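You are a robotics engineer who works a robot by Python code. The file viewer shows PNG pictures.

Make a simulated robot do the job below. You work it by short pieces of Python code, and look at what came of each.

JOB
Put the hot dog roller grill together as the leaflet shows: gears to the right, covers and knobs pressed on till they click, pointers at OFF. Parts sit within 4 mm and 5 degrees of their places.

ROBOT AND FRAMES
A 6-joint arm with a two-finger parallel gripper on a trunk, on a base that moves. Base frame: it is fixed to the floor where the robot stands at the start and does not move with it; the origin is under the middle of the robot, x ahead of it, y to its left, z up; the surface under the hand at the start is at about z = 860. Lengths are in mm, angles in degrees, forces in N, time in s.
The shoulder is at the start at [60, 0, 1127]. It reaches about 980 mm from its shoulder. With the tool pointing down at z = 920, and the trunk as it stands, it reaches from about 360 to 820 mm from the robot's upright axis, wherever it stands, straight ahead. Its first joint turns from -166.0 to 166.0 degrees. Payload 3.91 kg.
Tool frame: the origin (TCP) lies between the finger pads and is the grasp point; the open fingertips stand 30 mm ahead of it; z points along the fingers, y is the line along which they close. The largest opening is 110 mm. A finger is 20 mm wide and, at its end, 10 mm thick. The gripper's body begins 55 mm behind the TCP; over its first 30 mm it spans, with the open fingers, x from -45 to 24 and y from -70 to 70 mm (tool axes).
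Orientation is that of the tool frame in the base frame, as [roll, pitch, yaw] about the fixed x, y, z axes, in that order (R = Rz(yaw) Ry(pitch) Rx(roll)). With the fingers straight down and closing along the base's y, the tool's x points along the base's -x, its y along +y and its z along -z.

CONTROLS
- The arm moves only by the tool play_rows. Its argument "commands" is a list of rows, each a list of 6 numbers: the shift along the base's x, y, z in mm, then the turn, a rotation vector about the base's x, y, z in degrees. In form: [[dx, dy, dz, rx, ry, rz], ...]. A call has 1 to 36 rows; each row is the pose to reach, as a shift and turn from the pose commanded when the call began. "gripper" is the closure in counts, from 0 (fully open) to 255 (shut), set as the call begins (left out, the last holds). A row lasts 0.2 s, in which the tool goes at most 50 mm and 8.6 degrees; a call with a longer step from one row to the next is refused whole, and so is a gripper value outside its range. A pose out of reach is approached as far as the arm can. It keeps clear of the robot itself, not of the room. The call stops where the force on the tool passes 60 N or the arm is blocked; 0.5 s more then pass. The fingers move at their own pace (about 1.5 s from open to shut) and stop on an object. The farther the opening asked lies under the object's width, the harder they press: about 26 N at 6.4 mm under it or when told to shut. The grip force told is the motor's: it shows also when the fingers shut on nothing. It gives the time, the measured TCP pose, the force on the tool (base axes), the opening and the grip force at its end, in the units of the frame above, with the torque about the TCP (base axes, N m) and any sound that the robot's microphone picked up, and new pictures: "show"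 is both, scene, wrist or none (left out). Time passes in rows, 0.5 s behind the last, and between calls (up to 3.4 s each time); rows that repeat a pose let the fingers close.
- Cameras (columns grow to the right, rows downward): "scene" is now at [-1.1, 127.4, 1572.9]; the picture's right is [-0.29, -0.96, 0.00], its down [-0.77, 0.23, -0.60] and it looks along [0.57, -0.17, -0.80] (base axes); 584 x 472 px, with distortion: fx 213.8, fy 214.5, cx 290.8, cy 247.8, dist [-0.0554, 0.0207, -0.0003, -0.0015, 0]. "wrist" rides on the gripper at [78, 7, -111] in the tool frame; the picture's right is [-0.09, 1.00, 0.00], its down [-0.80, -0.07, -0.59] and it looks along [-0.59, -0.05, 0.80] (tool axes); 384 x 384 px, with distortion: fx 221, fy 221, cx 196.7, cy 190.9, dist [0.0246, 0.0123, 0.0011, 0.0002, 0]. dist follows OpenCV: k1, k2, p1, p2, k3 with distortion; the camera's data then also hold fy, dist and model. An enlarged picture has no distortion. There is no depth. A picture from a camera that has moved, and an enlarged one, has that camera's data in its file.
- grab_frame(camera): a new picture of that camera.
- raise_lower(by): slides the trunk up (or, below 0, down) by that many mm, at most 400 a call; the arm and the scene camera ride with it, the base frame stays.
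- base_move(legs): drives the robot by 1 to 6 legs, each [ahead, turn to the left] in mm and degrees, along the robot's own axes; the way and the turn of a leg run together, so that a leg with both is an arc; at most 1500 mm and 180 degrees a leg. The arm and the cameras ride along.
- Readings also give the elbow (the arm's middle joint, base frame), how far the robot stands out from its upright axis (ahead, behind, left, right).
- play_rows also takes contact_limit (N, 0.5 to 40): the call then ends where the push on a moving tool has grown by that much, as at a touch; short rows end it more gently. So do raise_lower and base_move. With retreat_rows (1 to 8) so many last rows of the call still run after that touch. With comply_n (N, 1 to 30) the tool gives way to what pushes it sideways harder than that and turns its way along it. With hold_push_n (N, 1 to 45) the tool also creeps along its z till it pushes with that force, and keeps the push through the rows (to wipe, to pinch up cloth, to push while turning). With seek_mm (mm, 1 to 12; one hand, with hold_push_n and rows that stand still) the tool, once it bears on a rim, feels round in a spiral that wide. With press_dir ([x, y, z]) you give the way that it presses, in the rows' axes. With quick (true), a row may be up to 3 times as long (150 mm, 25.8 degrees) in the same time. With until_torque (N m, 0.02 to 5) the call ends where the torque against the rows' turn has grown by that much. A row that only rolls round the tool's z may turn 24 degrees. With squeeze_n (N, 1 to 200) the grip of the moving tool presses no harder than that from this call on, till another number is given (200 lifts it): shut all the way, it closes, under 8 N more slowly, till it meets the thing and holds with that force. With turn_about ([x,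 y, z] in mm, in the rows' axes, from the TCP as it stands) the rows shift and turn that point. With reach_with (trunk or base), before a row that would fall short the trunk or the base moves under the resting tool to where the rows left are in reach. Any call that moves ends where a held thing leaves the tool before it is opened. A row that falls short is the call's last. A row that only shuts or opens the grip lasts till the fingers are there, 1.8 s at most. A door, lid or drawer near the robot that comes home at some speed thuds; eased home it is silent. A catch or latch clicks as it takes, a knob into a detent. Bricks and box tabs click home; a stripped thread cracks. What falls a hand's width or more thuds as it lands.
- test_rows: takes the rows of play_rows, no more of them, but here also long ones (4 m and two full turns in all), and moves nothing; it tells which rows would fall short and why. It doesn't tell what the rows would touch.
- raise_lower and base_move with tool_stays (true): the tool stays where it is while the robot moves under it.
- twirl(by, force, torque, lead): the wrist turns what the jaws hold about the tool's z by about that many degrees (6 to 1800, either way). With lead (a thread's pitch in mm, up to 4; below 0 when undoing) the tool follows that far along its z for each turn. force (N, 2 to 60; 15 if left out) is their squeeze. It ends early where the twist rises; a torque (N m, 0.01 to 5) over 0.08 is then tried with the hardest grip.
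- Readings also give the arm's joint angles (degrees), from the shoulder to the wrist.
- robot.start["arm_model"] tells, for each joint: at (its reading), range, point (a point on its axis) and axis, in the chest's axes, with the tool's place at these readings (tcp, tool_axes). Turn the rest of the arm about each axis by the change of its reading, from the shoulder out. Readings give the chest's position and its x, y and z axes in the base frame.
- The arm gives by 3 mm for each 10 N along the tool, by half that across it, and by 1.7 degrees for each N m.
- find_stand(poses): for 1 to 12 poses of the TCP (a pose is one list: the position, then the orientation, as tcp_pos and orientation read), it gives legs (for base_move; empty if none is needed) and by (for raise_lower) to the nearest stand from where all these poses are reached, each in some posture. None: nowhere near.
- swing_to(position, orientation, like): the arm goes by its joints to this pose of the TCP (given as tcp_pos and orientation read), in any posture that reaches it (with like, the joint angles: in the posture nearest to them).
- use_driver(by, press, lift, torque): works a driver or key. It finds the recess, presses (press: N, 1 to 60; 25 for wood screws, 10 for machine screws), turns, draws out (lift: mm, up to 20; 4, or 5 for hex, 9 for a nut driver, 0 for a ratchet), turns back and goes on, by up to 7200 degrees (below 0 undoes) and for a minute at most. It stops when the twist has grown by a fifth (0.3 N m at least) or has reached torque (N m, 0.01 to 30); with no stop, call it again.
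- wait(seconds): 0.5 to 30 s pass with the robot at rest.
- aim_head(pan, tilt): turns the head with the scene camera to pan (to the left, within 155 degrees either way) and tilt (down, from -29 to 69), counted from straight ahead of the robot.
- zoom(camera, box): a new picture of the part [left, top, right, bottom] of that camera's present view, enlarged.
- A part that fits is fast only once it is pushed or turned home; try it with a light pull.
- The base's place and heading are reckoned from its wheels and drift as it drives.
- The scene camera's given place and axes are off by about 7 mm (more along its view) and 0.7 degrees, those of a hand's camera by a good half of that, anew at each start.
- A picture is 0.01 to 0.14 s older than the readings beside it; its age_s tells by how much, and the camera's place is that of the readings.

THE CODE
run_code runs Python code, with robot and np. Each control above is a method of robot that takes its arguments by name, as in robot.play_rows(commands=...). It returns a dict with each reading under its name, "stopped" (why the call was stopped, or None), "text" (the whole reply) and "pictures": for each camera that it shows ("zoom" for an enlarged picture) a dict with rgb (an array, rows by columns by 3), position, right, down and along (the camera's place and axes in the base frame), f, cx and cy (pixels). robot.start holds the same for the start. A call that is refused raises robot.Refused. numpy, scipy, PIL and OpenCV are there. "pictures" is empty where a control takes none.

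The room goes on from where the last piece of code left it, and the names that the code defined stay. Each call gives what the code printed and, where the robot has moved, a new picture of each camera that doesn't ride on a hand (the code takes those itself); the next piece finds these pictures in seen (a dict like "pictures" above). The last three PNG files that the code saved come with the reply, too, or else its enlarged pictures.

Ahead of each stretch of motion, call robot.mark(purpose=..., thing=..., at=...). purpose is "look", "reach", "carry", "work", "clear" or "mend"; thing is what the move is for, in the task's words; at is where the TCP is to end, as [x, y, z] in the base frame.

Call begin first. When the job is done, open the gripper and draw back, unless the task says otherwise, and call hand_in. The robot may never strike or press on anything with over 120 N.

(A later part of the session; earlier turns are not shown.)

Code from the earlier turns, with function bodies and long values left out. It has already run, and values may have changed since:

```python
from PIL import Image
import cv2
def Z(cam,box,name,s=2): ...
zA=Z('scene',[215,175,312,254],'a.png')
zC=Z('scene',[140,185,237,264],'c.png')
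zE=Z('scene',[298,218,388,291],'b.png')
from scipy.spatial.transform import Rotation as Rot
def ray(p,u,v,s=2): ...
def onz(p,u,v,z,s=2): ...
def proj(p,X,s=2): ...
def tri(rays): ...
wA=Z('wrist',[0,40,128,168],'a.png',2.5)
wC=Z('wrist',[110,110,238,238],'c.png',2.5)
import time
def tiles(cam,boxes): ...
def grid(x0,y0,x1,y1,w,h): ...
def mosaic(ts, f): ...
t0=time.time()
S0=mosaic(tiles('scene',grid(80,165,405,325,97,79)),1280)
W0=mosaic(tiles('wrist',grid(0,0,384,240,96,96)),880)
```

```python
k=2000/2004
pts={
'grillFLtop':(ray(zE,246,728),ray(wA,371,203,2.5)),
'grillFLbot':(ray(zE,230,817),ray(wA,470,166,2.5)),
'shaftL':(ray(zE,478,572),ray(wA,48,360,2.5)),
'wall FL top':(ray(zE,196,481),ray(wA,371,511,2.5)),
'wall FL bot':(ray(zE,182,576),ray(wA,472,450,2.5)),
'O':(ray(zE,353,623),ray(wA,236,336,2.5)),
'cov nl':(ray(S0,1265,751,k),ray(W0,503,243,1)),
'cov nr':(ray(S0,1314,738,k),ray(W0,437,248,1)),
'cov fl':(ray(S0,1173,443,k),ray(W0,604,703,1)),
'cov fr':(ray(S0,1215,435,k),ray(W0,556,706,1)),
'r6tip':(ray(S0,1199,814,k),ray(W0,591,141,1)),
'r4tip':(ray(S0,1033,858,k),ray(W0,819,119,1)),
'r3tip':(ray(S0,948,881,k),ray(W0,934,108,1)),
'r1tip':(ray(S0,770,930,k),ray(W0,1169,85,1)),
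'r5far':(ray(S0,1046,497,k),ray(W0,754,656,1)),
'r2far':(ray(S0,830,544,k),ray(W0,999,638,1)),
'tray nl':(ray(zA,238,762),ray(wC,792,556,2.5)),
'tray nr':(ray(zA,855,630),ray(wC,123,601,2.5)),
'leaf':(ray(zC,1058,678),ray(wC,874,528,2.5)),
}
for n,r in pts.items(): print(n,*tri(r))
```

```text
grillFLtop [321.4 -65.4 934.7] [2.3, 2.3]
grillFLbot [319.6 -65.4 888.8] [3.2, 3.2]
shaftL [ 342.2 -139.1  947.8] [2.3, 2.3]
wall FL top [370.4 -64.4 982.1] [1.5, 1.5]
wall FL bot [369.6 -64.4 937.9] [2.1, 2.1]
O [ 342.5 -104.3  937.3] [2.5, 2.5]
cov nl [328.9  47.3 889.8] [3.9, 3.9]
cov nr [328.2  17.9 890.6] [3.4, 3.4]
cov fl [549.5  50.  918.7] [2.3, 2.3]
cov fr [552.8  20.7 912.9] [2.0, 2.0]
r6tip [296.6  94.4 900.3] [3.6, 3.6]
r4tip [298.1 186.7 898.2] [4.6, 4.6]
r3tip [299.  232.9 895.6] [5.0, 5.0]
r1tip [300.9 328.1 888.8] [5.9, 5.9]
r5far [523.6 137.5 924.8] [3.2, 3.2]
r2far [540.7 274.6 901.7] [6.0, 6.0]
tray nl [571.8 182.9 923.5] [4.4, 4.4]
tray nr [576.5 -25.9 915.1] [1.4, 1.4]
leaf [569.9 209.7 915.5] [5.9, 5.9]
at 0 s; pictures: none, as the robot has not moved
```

```python
R0=Rot.from_matrix(np.diag([-1.,1,-1]))
def RR(q):  # q: x,y,z,yaw,(tilt about base x, tilt about base y)
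    return Rot.from_rotvec([q[4],q[5],0],degrees=True)*Rot.from_euler('z',q[3],degrees=True)*R0
cur=np.array([369.9,155.1,1216.8,0,0,0.])
last=robot.start
def full(q):
    q=list(q); return np.array(q+[0]*(6-len(q)),float)
def cnt(op): return int(round(np.clip(255*(1-op/110),0,255)))
def plan(wps,v=42,acc=14,rad=45,w=7.5,start=None,vend=None):
    P=[cur.copy() if start is None else full(start)]+[full(q) for q in wps]
    def L(a,b): return max(np.linalg.norm((b-a)[:3]),np.linalg.norm((b-a)[3:])*v/w)
    D=[P[0]]
    for i in range(1,len(P)-1):
        a,b,c=P[i-1:i+2]
        la=np.linalg.norm((b-a)[:3]);lc=np.linalg.norm((c-b)[:3])
        r_=rad[i-1] if isinstance(rad,(list,tuple)) else rad
        p0=b+(a-b)*min(.5 if i>1 else .9,r_/max(la,1e-6));p2=b+(c-b)*min(.5 if i<len(P)-2 else .9,r_/max(lc,1e-6))
        for t in np.linspace(0,1,25): D.append((1-t)**2*p0+2*t*(1-t)*b+t*t*p2)
    D.append(P[-1]);D=np.array(D)
    s=np.r_[0,np.cumsum([L(D[i],D[i+1])+1e-9 for i in range(len(D)-1)])];S=s[-1]
    vp=min(v,np.sqrt(S*acc));T=S/vp+vp/acc;n=max(1,int(np.ceil(T)));ta=vp/acc
    out=[]
    for t in np.arange(1,n+1)*T/n:
        x=.5*acc*t*t if t<ta else (S-.5*acc*(T-t)**2 if t>T-ta else .5*acc*ta*ta+vp*(t-ta))
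        out.append([np.interp(x,s,D[:,j]) for j in range(6)])
    return np.array(out)
def rows_of(Q):
    return [[float(x) for x in np.r_[q[:3]-cur[:3],(RR(q)*RR(cur).inv()).as_rotvec(degrees=True)]] for q in Q]
def meas(r):
    R=Rot.from_euler('xyz',r['orientation'],degrees=True)*R0.inv()
    z=R.apply([0,0,1]);ax=np.cross([0,0,1],z);n=np.linalg.norm(ax)
    t=ax/n*np.degrees(np.arcsin(n)) if n>1e-9 else np.zeros(3)
    yaw=(Rot.from_rotvec(t,degrees=True).inv()*R).as_rotvec(degrees=True)[2]
    yaw+=360*round((cur[3]-yaw)/360)
    return np.r_[r['tcp_pos'],yaw,t[0],t[1]]
def brief(r):
    ex={k:r[k] for k in r if k not in robot.start}
    print('t',r['clock'],'pose',meas(r).round(1),'F',r['ft_force'],'T',r['torque'],'op',r['opening'],'g',r['grasp_force'],'stop:',r['stopped'],ex)
def play(Q,op=None,**kw):
    global cur,last
    Q=[full(q) for q in Q]
    if op is not None: kw['gripper']=cnt(op)
    for i in range(0,len(Q),36):
        r=robot.play_rows(commands=rows_of(Q[i:i+36]),**kw);last=r
        if r['stopped']:
            m=meas(r);cur=np.r_[m[:3],Q[-1][3:]] if np.allclose(Q[-1][3:],cur[3:]) else m
            break
        cur=Q[i:i+36][-1].copy()
    brief(r);return r
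def go(wps,op=None,v=42,acc=14,rad=45,**kw):
    return play(plan(wps,v,acc,rad),op,**kw)
def test(wps):
    r=robot.test_rows(commands=rows_of([full(q) for q in wps]));print(r['text']);return r
def wshot(name='w.png',box=(0,0,384,240),size=96):
    m=mosaic(tiles('wrist',grid(*box,size,size)),880*96/size)
    m['tcp']=np.array(last['tcp_pos']);m['ori']=np.array(last['orientation']);m['op']=last['opening']
    if name: Image.fromarray(m['rgb']).save(name)
    return m
def sshot(name='s.png',box=(180,165,405,325)):
    m=mosaic(tiles('scene',grid(*box,97,79)),1280)
    m['tcp']=np.array(last['tcp_pos']);m['ori']=np.array(last['orientation']);m['op']=last['opening']
    if name: Image.fromarray(m['rgb']).save(name)
    return m
W0['op']=109.8
test([[420,-50,1150],[690,-30,960],[690,-30,895],[775,-97,895],[350,-145,935],[400,-195,935,-90]])
robot.mark(purpose='reach',thing='drip tray (by its right tab)',at=[695,-33,897])
r=go([[420,-50,1150]],op=40)
print(r['text'])
W1=wshot();S1=sshot()
```

```text
every row is in reach
t 2.2 pose [ 419.2  -50.  1148.4    0.1    0.1    0.1] F [0.2, -0.4, -0.3] T [-0.01, 0.0, 0.0] op 39.9 g 0.0 stop: None {"joints allow a turn about the tool's z of": [180.0, -160.0]}
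clock: 2.2
tcp_pos: [419.2, -50.0, 1148.4]
orientation: [179.9, -0.1, -179.9]
ft_force: [0.2, -0.4, -0.3]
torque: [-0.01, 0.0, 0.0]
opening: 39.9
grasp_force: 0.0
joint angles: [7.9, -0.6, 0.0, 124.2, 0.1, 56.4, -8.1]
elbow: [90.7, -3.7, 1525.8]
joints allow a turn about the tool's z of: [180.0, -160.0]
trunk travel left (down, up): [-552.0, 58.0]
robot x, y, heading: [-0.8, 1.8, 0.1]
stands out: [468.0, 260.0, 263.0, 263.0]
chest position: [0.6, -0.1, 1127.5]
chest axes: [[1.0, 0.0, -0.0001], [0.0, 1.0, 0.0001], [0.0001, -0.0001, 1.0]]
head pan, tilt: [-16.8, 53.3]
at 2 s; pictures: scene, w.png, s.png
```

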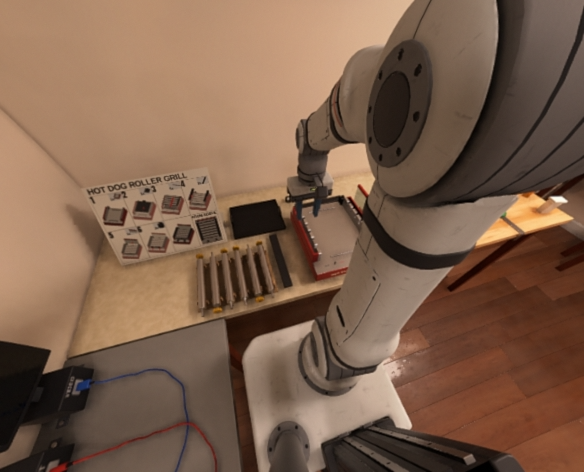

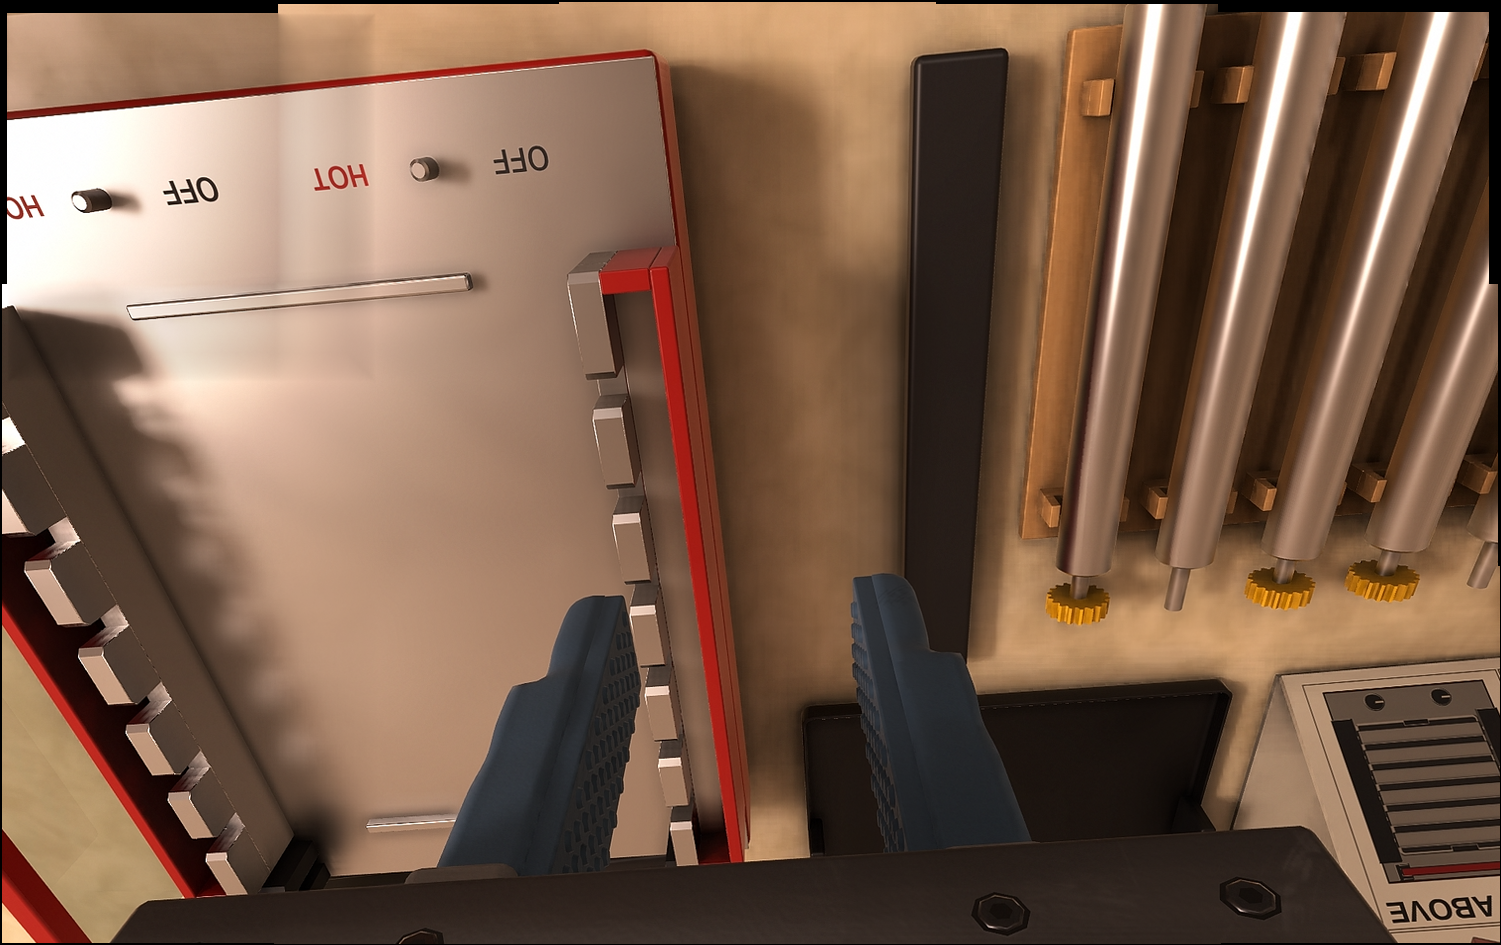

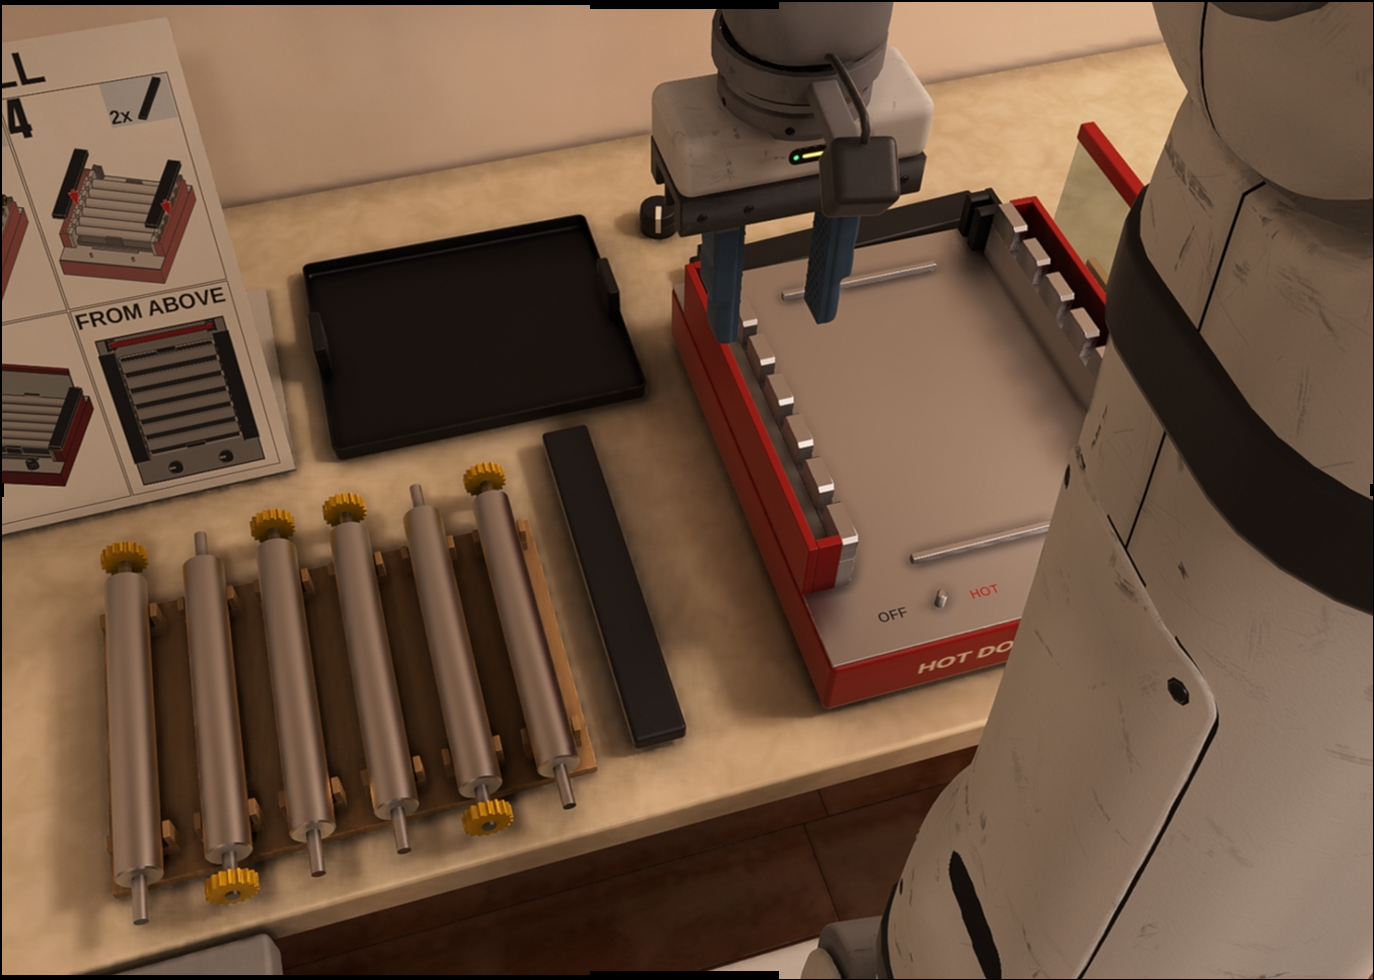

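```python
def crops(items,name='c.png',h=24,k=6,cols=5,gain=1):
    # items: (pic,u,v,label)
    out=[]
    for p,u,v,l in items:
        M=np.array([[k,0,h*k-k*u],[0,k,h*k-k*v]],float)
        c=cv2.warpAffine(p['rgb'],M,(2*h*k,2*h*k),flags=cv2.INTER_CUBIC)
        c=(255*(c/255.)**(1/gain)).astype(np.uint8).copy()
        m=h*k
        for d in (-1,1):
            cv2.line(c,(m+d*8,m),(m+d*25,m),(0,255,0),1);cv2.line(c,(m,m+d*8),(m,m+d*25),(0,255,0),1)
        cv2.circle(c,(m,m),1,(0,255,0),-1)
        cv2.putText(c,f'{l} {u:.1f},{v:.1f}',(3,14),0,.45,(0,255,255),1);c[0]=c[:,0]=255
        out.append(c)
    while len(out)%cols: out.append(np.zeros_like(out[0]))
    Image.fromarray(np.vstack([np.hstack(out[i:i+cols]) for i in range(0,len(out),cols)])).save(name)
PIC={'W0':W0,'W1':W1,'S0':S0,'S1':S1}
OBS={
'deckFL':{'W0':(193,265),'W1':(652,57),'S1':(832,669)},
'O1':{'W0':(125,333),'W1':(539,158),'S1':(883,616)},
'wallFLtop':{'W0':(192,425),'W1':(668,267),'S1':(806,544)},
'shaftL':{'W0':(26,346),'W1':(419,170),'S1':(942,593)},
'leaf':{'W0':(885,708),'W1':(1277,676),'S1':(295,469)},
'lk1':{'W0':(915,723),'W1':(1322,692),'S1':(265,460)},
'lk2':{'W0':(1047,713),'W1':(1484,679),'S1':(142,485)},
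'traynl':{'W0':(841,725),'W1':(1231,692),'S1':(333,449)},
'traynr':{'W0':(487,748),'W1':(803,720),'S1':(645,385)},
'rackfr':{'W0':(631,602),'W1':(1023,540),'S1':(527,519)},
}
it=[(PIC[c],*uv,n+c) for n,o in OBS.items() for c,uv in o.items()]
crops(it[:15],'a.png',cols=3,gain=1.5);crops(it[15:],'b.png',cols=3,gain=1.8)
for n,o in OBS.items(): print(n,*tri([ray(PIC[c],*uv,1) for c,uv in o.items() if c[0]=='W']))
```

```text
deckFL [325.8 -76.3 920.1] [1.7, 1.7]
O1 [ 347.6 -116.   922.2] [1.8, 1.8]
wallFLtop [375.7 -74.7 969.7] [1.6, 1.6]
shaftL [ 347.1 -150.9  934.7] [1.8, 1.8]
leaf [612.9 210.4 854.4] [0.6, 0.6]
lk1 [616.  227.8 868.6] [0.3, 0.3]
lk2 [616.  310.7 867.8] [0.1, 0.1]
traynl [613.5 181.  867.2] [0.4, 0.4]
traynr [606.9 -45.7 873.8] [0.4, 0.4]
rackfr [516.4  63.5 868.4] [0.4, 0.4]
at 2 s; pictures: a.png, b.png
```

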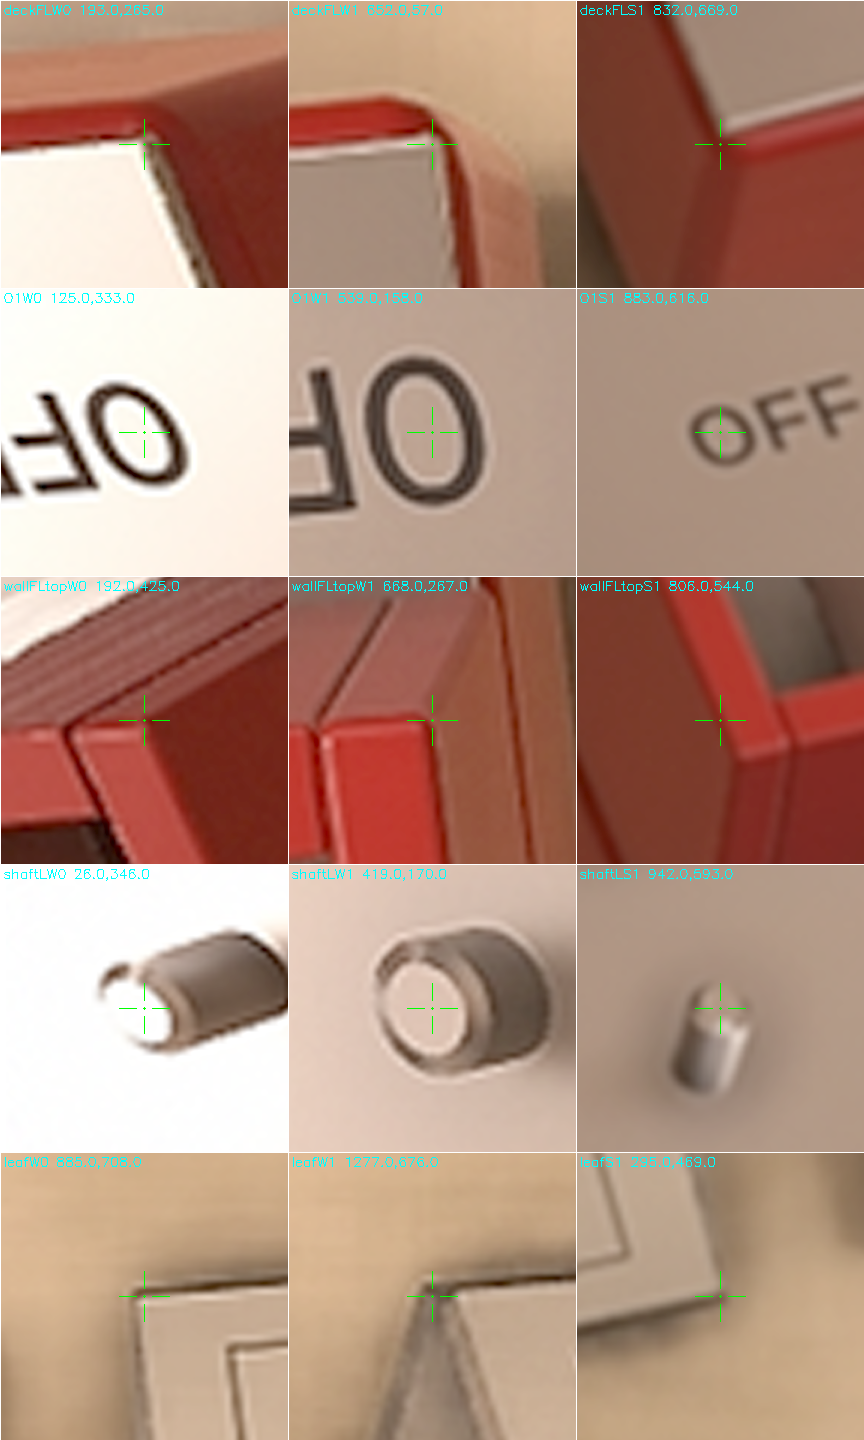

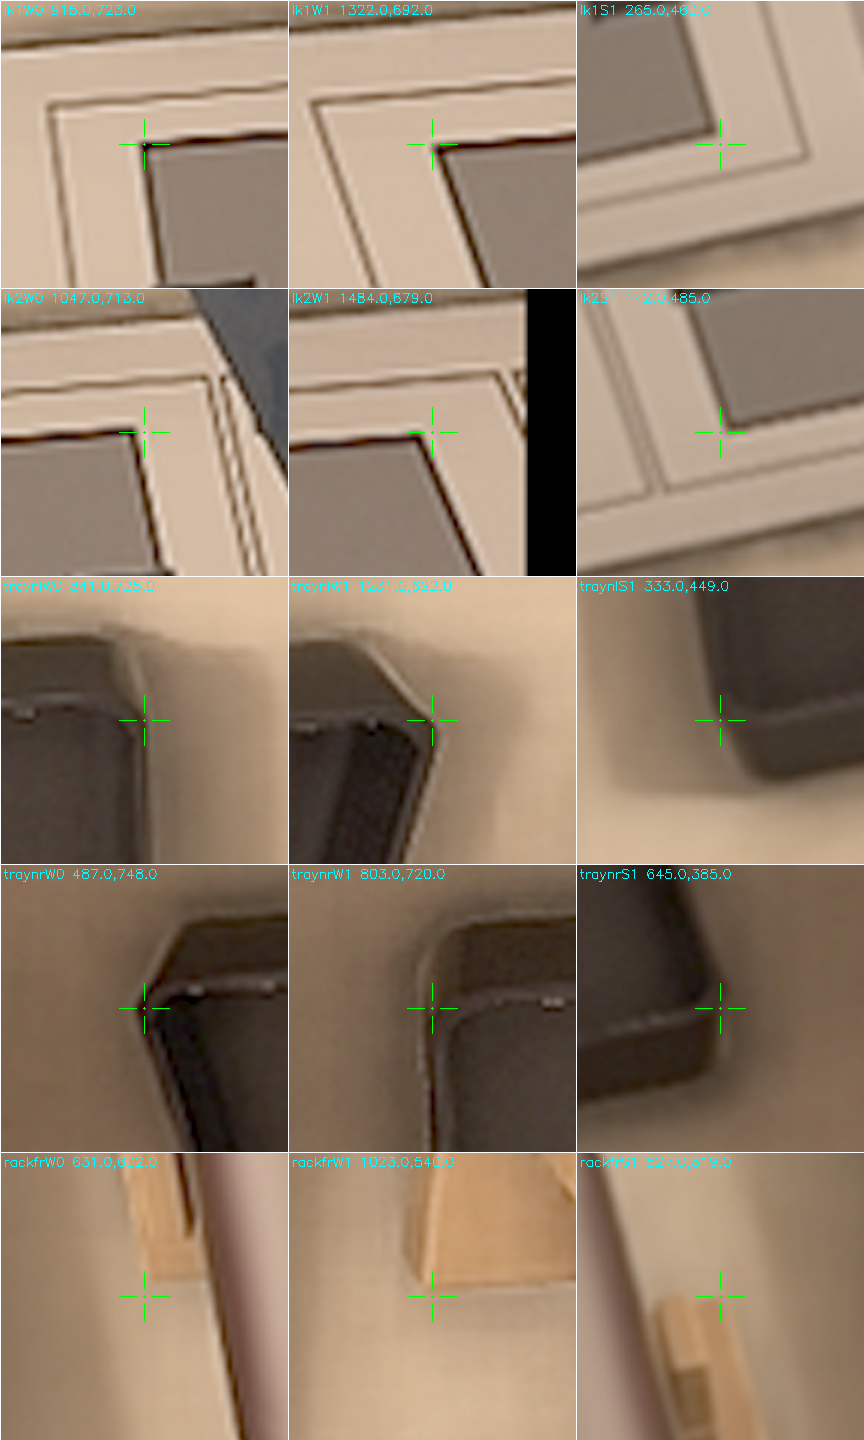

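```python
from scipy.optimize import least_squares
OBS={
'deckFL':{'W0':(193.3,263.5),'W1':(652,55.3),'S1':(832.6,667.3)},
'O1':{'W0':(123.7,333.5),'W1':(537.8,157.7),'S1':(883.4,616.4)},
'wallFLtop':{'W0':(191.3,425.5),'W1':(666.5,267.3),'S1':(808.6,550)},
'shaftL':{'W0':(24.6,346.7),'W1':(417.8,170),'S1':(942,593)},
'lk1':{'W0':(915,723.3),'W1':(1322.8,692.8),'S1':(263.8,457.6)},
'lk2':{'W0':(1045.3,712.8),'W1':(1481.8,679.5),'S1':(143.7,484.5)},
'lk0':{'W0':(899,716.2),'W1':(1302,685),'S1':(279.8,461.8)},
'lk3':{'W0':(1057.5,703.5),'W1':(1495,668.8),'S1':(132.7,494.6)},
'rackfr':{'W0':(631.5,599),'W1':(1021.5,537.8)},
}
CAL=np.zeros(12)
def Cm(p): 
    M=np.stack([p['right'],p['down'],p['along']],1);u,_,vt=np.linalg.svd(M);return u@vt
def cal(n,c=None):
    c=CAL if c is None else c
    p=PIC[n];e=c[:6] if n[0]=='W' else c[6:12]
    M=Cm(p);q=dict(p);q['position']=p['position']+M@e[:3]
    M=M@Rot.from_rotvec(e[3:],degrees=True).as_matrix()
    q['right'],q['down'],q['along']=M.T;return q
for n in ['W0','W1']:
    p=PIC[n];Rt=Rot.from_euler('xyz',p['ori'],degrees=True)
    print(Rt.inv().apply(p['position']-p['tcp']).round(2).tolist(),(Rt.inv().as_matrix()@Cm(p)).T.round(4).tolist())
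def ortho(p,z,x0,x1,y0,y1,k=2):
    xs=x1-np.arange(int((x1-x0)*k))/k;ys=y1-np.arange(int((y1-y0)*k))/k
    X,Y=np.meshgrid(xs,ys,indexing='ij')
    uv=proj(p,np.stack([X.ravel(),Y.ravel(),np.full(X.size,z)],1),1).astype(np.float32).reshape(*X.shape,2)
    return cv2.remap(p['rgb'],uv[...,0],uv[...,1],cv2.INTER_CUBIC)
def hp(im,a=2,b=14):
    g=np.log(im.astype(np.float32).mean(2)+10);return cv2.GaussianBlur(g,(0,0),a)-cv2.GaussianBlur(g,(0,0),b)
ims=[ortho(cal(n),858,300,700,-100,300,1.2) for n in ['W0','W1','S1']]
Image.fromarray(np.vstack([np.hstack(ims),np.hstack([np.repeat(np.clip(128+hp(i,1.2,8)*4000,0,255).astype(np.uint8)[...,None],3,2) for i in ims])])).save('a.png')
def BA(extra=None,verbose=True):
    global CAL,PT
    names=list(OBS)
    def res(c,show=False):
        cs={n:cal(n,c) for n in PIC};out=[];P={}
        for n in names:
            X,_=tri([ray(cs[k],*uv,1) for k,uv in OBS[n].items()]);P[n]=X
            e=[(proj(cs[k],X,1)[0]-uv) for k,uv in OBS[n].items()]
            out+=list(np.ravel(e)/0.8)
            if show: print(n,X,dict(zip(OBS[n],[round(float(np.linalg.norm(x)),1) for x in e])))
        out+=list(c/np.array([3,3,4,.4,.4,.4,5,5,9,.6,.6,.6]))
        if extra: out+=list(extra(c,cs,P))
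        return (np.array(out),P) if show is not False else np.array(out)
    s=least_squares(res,CAL,loss='soft_l1',f_scale=2);CAL=s.x
    _,PT=res(CAL,verbose or None)
    print('CAL',CAL.round(2).tolist(),'sd',np.sqrt(np.diag(np.linalg.inv(s.jac.T@s.jac))).round(2).tolist())
BA()
```

```text
[79.2, 6.8, -111.1] [[-0.0883, 0.9961, 0.0006], [-0.8011, -0.0707, -0.5944], [-0.592, -0.053, 0.8042]]
[78.58, 6.93, -110.65] [[-0.0885, 0.9961, -0.0011], [-0.7999, -0.0718, -0.5958], [-0.5935, -0.0518, 0.8031]]
deckFL [328.4 -70.5 914.9] {'W0': 0.1, 'W1': 0.1, 'S1': 0.0}
O1 [ 351.6 -111.   916.9] {'W0': 0.3, 'W1': 0.3, 'S1': 0.3}
wallFLtop [379.4 -69.5 964.6] {'W0': 0.4, 'W1': 0.5, 'S1': 0.3}
shaftL [ 351.5 -147.   927.7] {'W0': 0.4, 'W1': 0.4, 'S1': 0.2}
lk1 [615.3 239.6 873.3] {'W0': 0.1, 'W1': 0.0, 'S1': 0.1}
lk2 [613.5 320.7 874. ] {'W0': 0.3, 'W1': 0.1, 'S1': 0.2}
lk0 [612.1 230.  869. ] {'W0': 0.3, 'W1': 0.3, 'S1': 0.0}
lk3 [610.5 329.4 869.3] {'W0': 0.1, 'W1': 0.1, 'S1': 0.2}
rackfr [519.1  73.9 864. ] {'W0': 0.3, 'W1': 0.3}
CAL [1.03, 0.3, -0.58, -0.13, 1.13, -0.11, 2.81, 0.37, 3.92, -0.08, -0.12, -0.59] sd [2.79, 2.79, 3.68, 0.32, 0.11, 0.16, 3.67, 3.93, 4.12, 0.33, 0.24, 0.26]
at 2 s; pictures: a.png
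```

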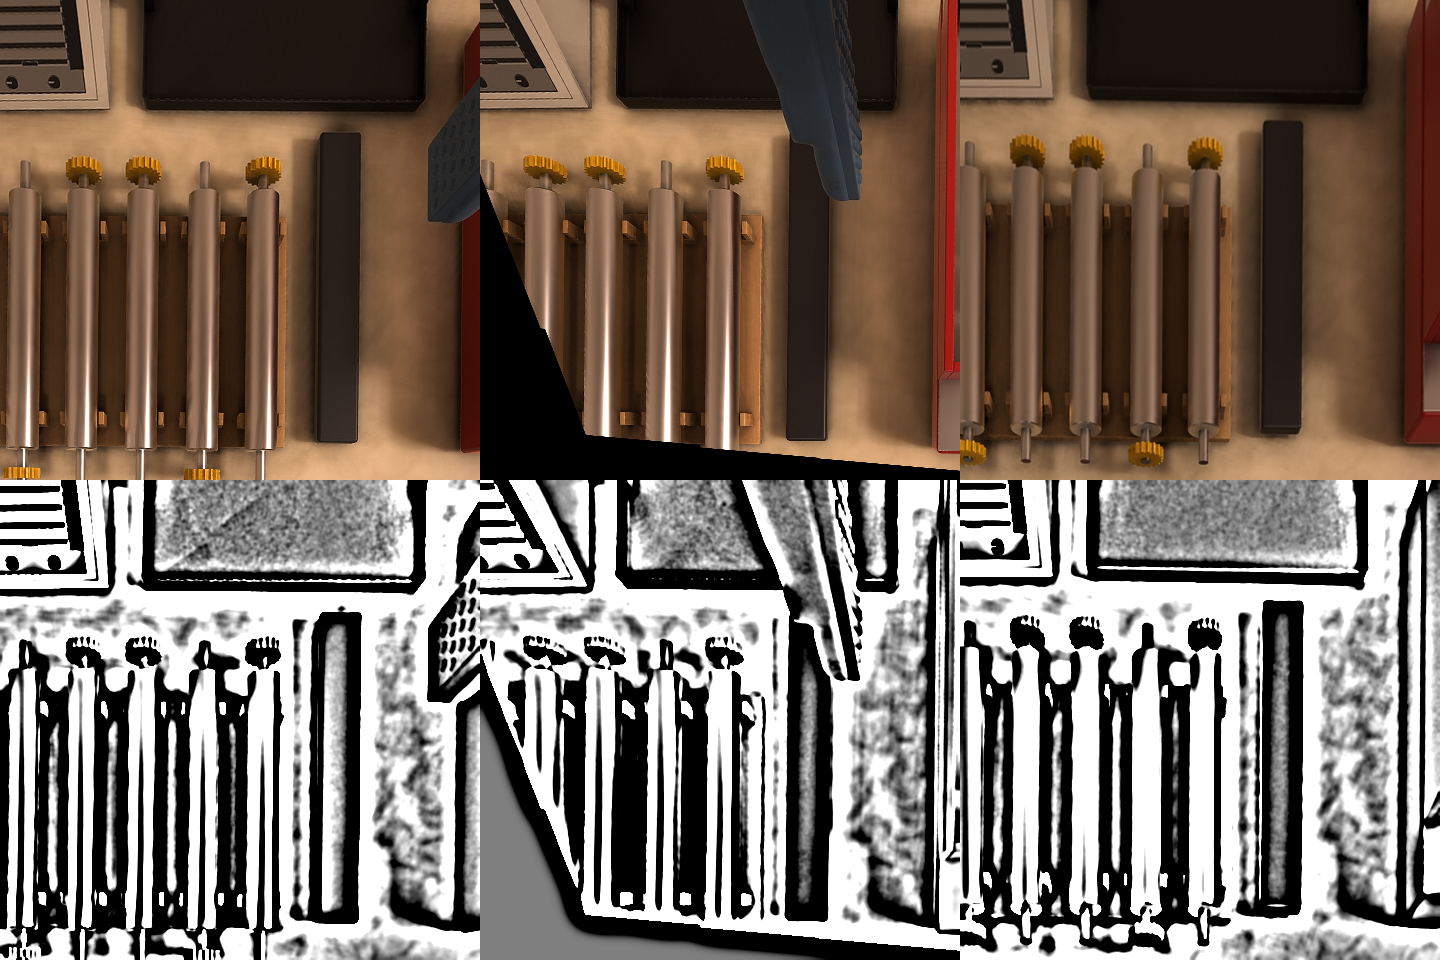

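```python
it=[(W0,425,630,'L'),(W0,1060,585,'R'),(W1,610,620,'L'),(W1,875,600,'R')]
crops(it,'a.png',h=60,k=5,cols=2,gain=2)
def toolcam(n):
    q=cal(n);p=PIC[n];Rt=Rot.from_euler('xyz',p['ori'],degrees=True).inv()
    q['position']=Rt.apply(q['position']-p['tcp'])
    for a in ['right','down','along']: q[a]=Rt.apply(q[a])
    return q
def fing(obs,sg):
    rs=[]
    for n,uv in obs.items():
        o,d=ray(toolcam(n),*uv,1);rs.append((o-np.array([0,sg*PIC[n]['op']/2,0]),d))
    return tri(rs)
print(fing({'W0':(433,611),'W1':(622,597)},-1),fing({'W0':(1050,563),'W1':(854,578)},1))
print(fing({'W0':(292,702),'W1':(512,686)},-1),fing({'W0':(1195,636),'W1':(962,654)},1))
it=[(W0,433,611,'L'),(W1,622,597,'L'),(W0,1050,563,'R'),(W1,854,578,'R'),(W0,292,702,'L'),(W1,512,686,'L'),(W0,1195,636,'R'),(W1,962,654,'R')]
crops(it,'b.png',cols=4,gain=2)
```

```text
(array([ 8.8, -0.9, 31.8]), [0.3, 0.3]) (array([ 7.8,  0.9, 34.5]), [0.4, 0.4])
(array([  9.5, -14.3,   2.7]), [0.2, 0.2]) (array([ 8.6, 14.4,  4.3]), [0.4, 0.4])
at 2 s; pictures: a.png, b.png
```

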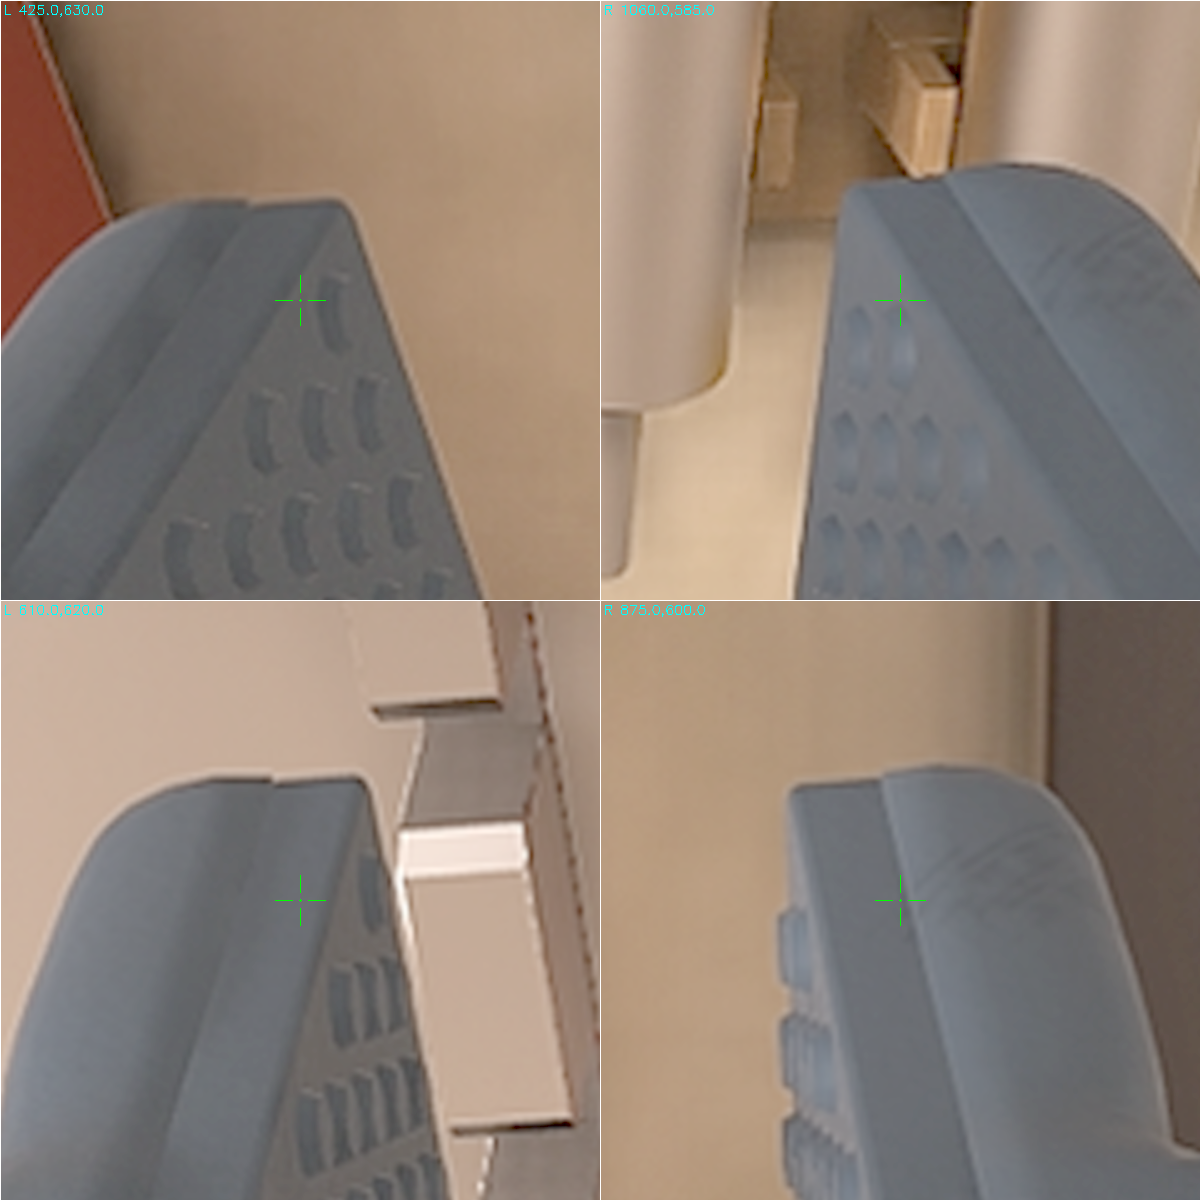

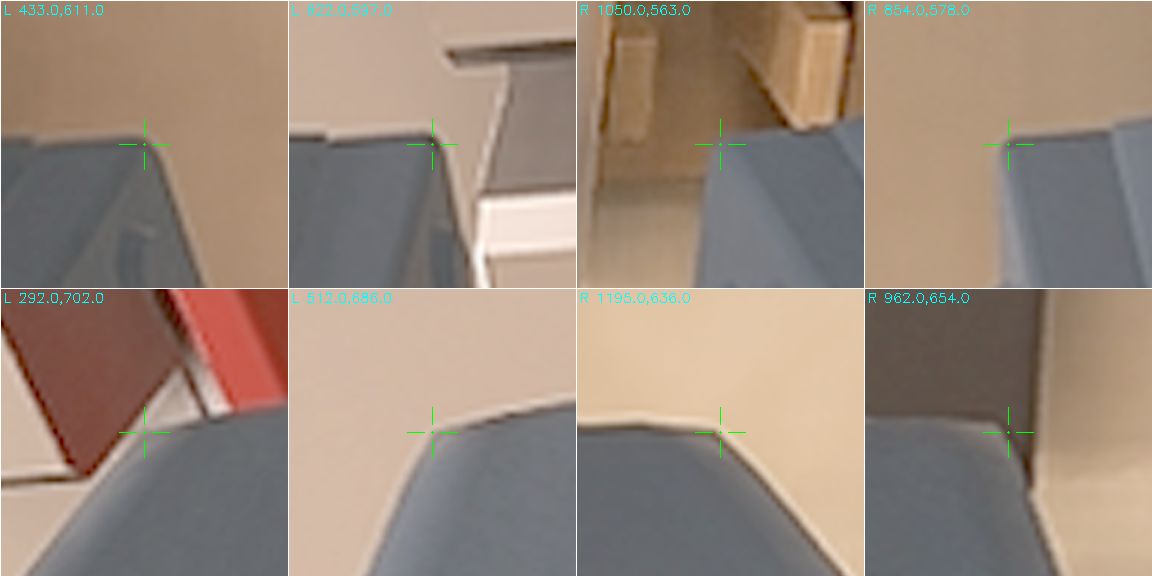

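```python
FO=[('W0',-1,(415,611)),('W1',-1,(604.8,596.4)),('W0',1,(1068.4,560.2)),('W1',1,(871.2,575.6))]
def mount():
    ts=[];Rs=[]
    for n,p in PIC.items():
        if n[0]=='W':
            Rt=Rot.from_euler('xyz',p['ori'],degrees=True).inv()
            ts.append(Rt.apply(p['position']-p['tcp']));Rs.append(Rt.as_matrix()@Cm(p))
    return np.mean(ts,0),Rot.from_matrix(Rs).mean().as_matrix()
MT=mount()
def toolcam(n,c=None):
    c=CAL if c is None else c
    q=dict(PIC[n]);t,M=MT
    q['position']=t+M@c[:3];q['right'],q['down'],q['along']=(M@Rot.from_rotvec(c[3:6],degrees=True).as_matrix()).T
    return q
def tcp_of(n):
    p=PIC[n];R=Cm(p)@MT[1].T
    return p['position']-R@MT[0],R
def fextra(c,cs,P,show=False):
    rs=[]
    for n,sg,uv in FO:
        o,d=ray(toolcam(n,c),*uv,1);m=np.array([1,sg,1])
        rs.append(((o-np.array([0,sg*PIC[n]['op']/2,0]))*m,d*m))
    X,_=tri(rs)
    if show: print('finger',X,_)
    return np.r_[np.ravel([np.cross(X-o,d) for o,d in rs])/0.15,(X[0]-9.5)/.7,(X[2]-29.7)/.7]
BA(fextra);fextra(CAL,0,0,True)
it=[(S1,609,285,'tabR'),(S1,320,340,'tabL'),(W0,520,850,'tabR'),(W0,838,835,'tabL'),(W1,818,830,'tabR'),(W1,1190,810,'tabL')]
crops(it,'a.png',h=45,k=5,cols=3,gain=2.5)
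```

```text
deckFL [328.2 -69.9 918. ] {'W0': 0.1, 'W1': 0.1, 'S1': 0.1}
O1 [ 351.2 -110.4  920. ] {'W0': 0.3, 'W1': 0.3, 'S1': 0.3}
wallFLtop [379.  -69.  967.9] {'W0': 0.4, 'W1': 0.5, 'S1': 0.3}
shaftL [ 351.1 -146.5  930.7] {'W0': 0.5, 'W1': 0.4, 'S1': 0.3}
lk1 [615.5 239.8 877.6] {'W0': 0.1, 'W1': 0.1, 'S1': 0.1}
lk2 [613.8 321.  878.3] {'W0': 0.3, 'W1': 0.1, 'S1': 0.2}
lk0 [612.4 230.2 873.3] {'W0': 0.3, 'W1': 0.3, 'S1': 0.0}
lk3 [610.9 329.7 873.6] {'W0': 0.1, 'W1': 0.1, 'S1': 0.2}
rackfr [519.2  74.3 867.8] {'W0': 0.2, 'W1': 0.3}
CAL [1.21, 1.01, -3.96, -0.32, 1.14, -0.02, 3.05, 0.24, 0.82, 0.05, -0.16, -0.46] sd [0.35, 0.89, 0.76, 0.22, 0.1, 0.09, 3.22, 3.74, 2.15, 0.28, 0.22, 0.17]
finger [ 9.5  4.1 29.8] [0.0, 0.0, 0.1, 0.0]
at 2 s; pictures: a.png
```

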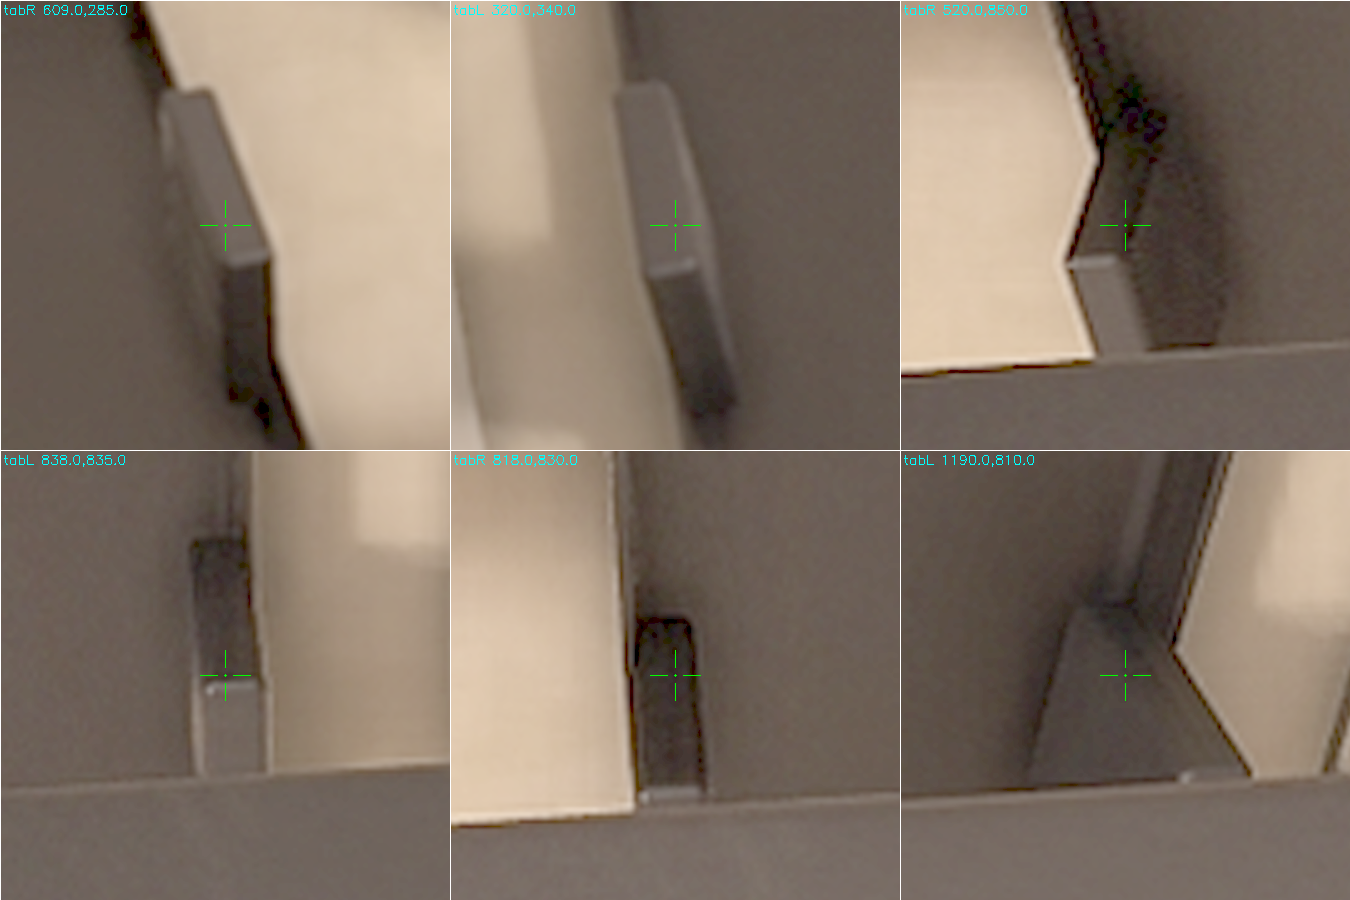

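```python
def T(**o):
    X,e=tri([ray(cal(n),*uv,1) for n,uv in o.items()]);return X,e
def OZ(n,u,v,z): return onz(cal(n),u,v,z,1)
a=T(S1=(613.6,292),W0=(513.6,857.2),W1=(817,854));print('tabR near top',a)
b=T(S1=(319.6,348.6),W0=(839.2,837.6),W1=(1208,830.6));print('tabL near top',b)
z=a[0][2]
print(OZ('S1',601.8,258.2,z),OZ('S1',313.6,311.8,z))
print('tab foot',T(W0=(836.6,807.6),S1=(327.6,378)))
print('tray corners',[OZ('S1',*q,878) for q in [(333,449),(645,385),(585,213),(302,264)]])
def gridimg(n,z,x0,x1,y0,y1,k=3,step=20,gain=1.3,name=None):
    im=ortho(cal(n),z,x0,x1,y0,y1,k);im=(255*(im/255.)**(1/gain)).astype(np.uint8).copy()
    for x in range(int(np.ceil(x0/step))*step,int(x1)+1,step):
        v=int(round((x1-x)*k));cv2.putText(im,str(x),(0,v+4),0,.4,(0,255,255),1)
        for y in range(int(np.ceil(y0/step))*step,int(y1)+1,step):
            u=int(round((y1-y)*k));cv2.drawMarker(im,(u,v),(0,255,0),cv2.MARKER_CROSS,5,1)
    for y in range(int(np.ceil(y0/step))*step,int(y1)+1,step):
        cv2.putText(im,str(y),(int((y1-y)*k)-15,12),0,.4,(0,255,255),1)
    if name: Image.fromarray(im).save(name)
    return im
gridimg('W1',923,320,700,-360,-50,3,name='a.png');gridimg('W1',968,320,700,-360,-50,3,name='b.png');gridimg('S0',968,320,700,-360,-50,3,name='c.png');
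```

```text
tabR near top (array([690.8, -32.1, 894.5]), [0.9, 0.4, 0.5])
tabL near top (array([690.4, 188.2, 897.2]), [0.7, 0.2, 0.5])
[728.1 -32.3 894.5] [731.3 188.1 894.5]
tab foot (array([701.1, 189.9, 854.3]), [0.2, 0.2])
tray corners [array([609.5, 192.6, 878. ]), array([606.6, -33. , 878. ]), array([801.8, -36.3, 878. ]), array([804.9, 192.1, 878. ])]
at 2 s; pictures: a.png, b.png, c.png
```

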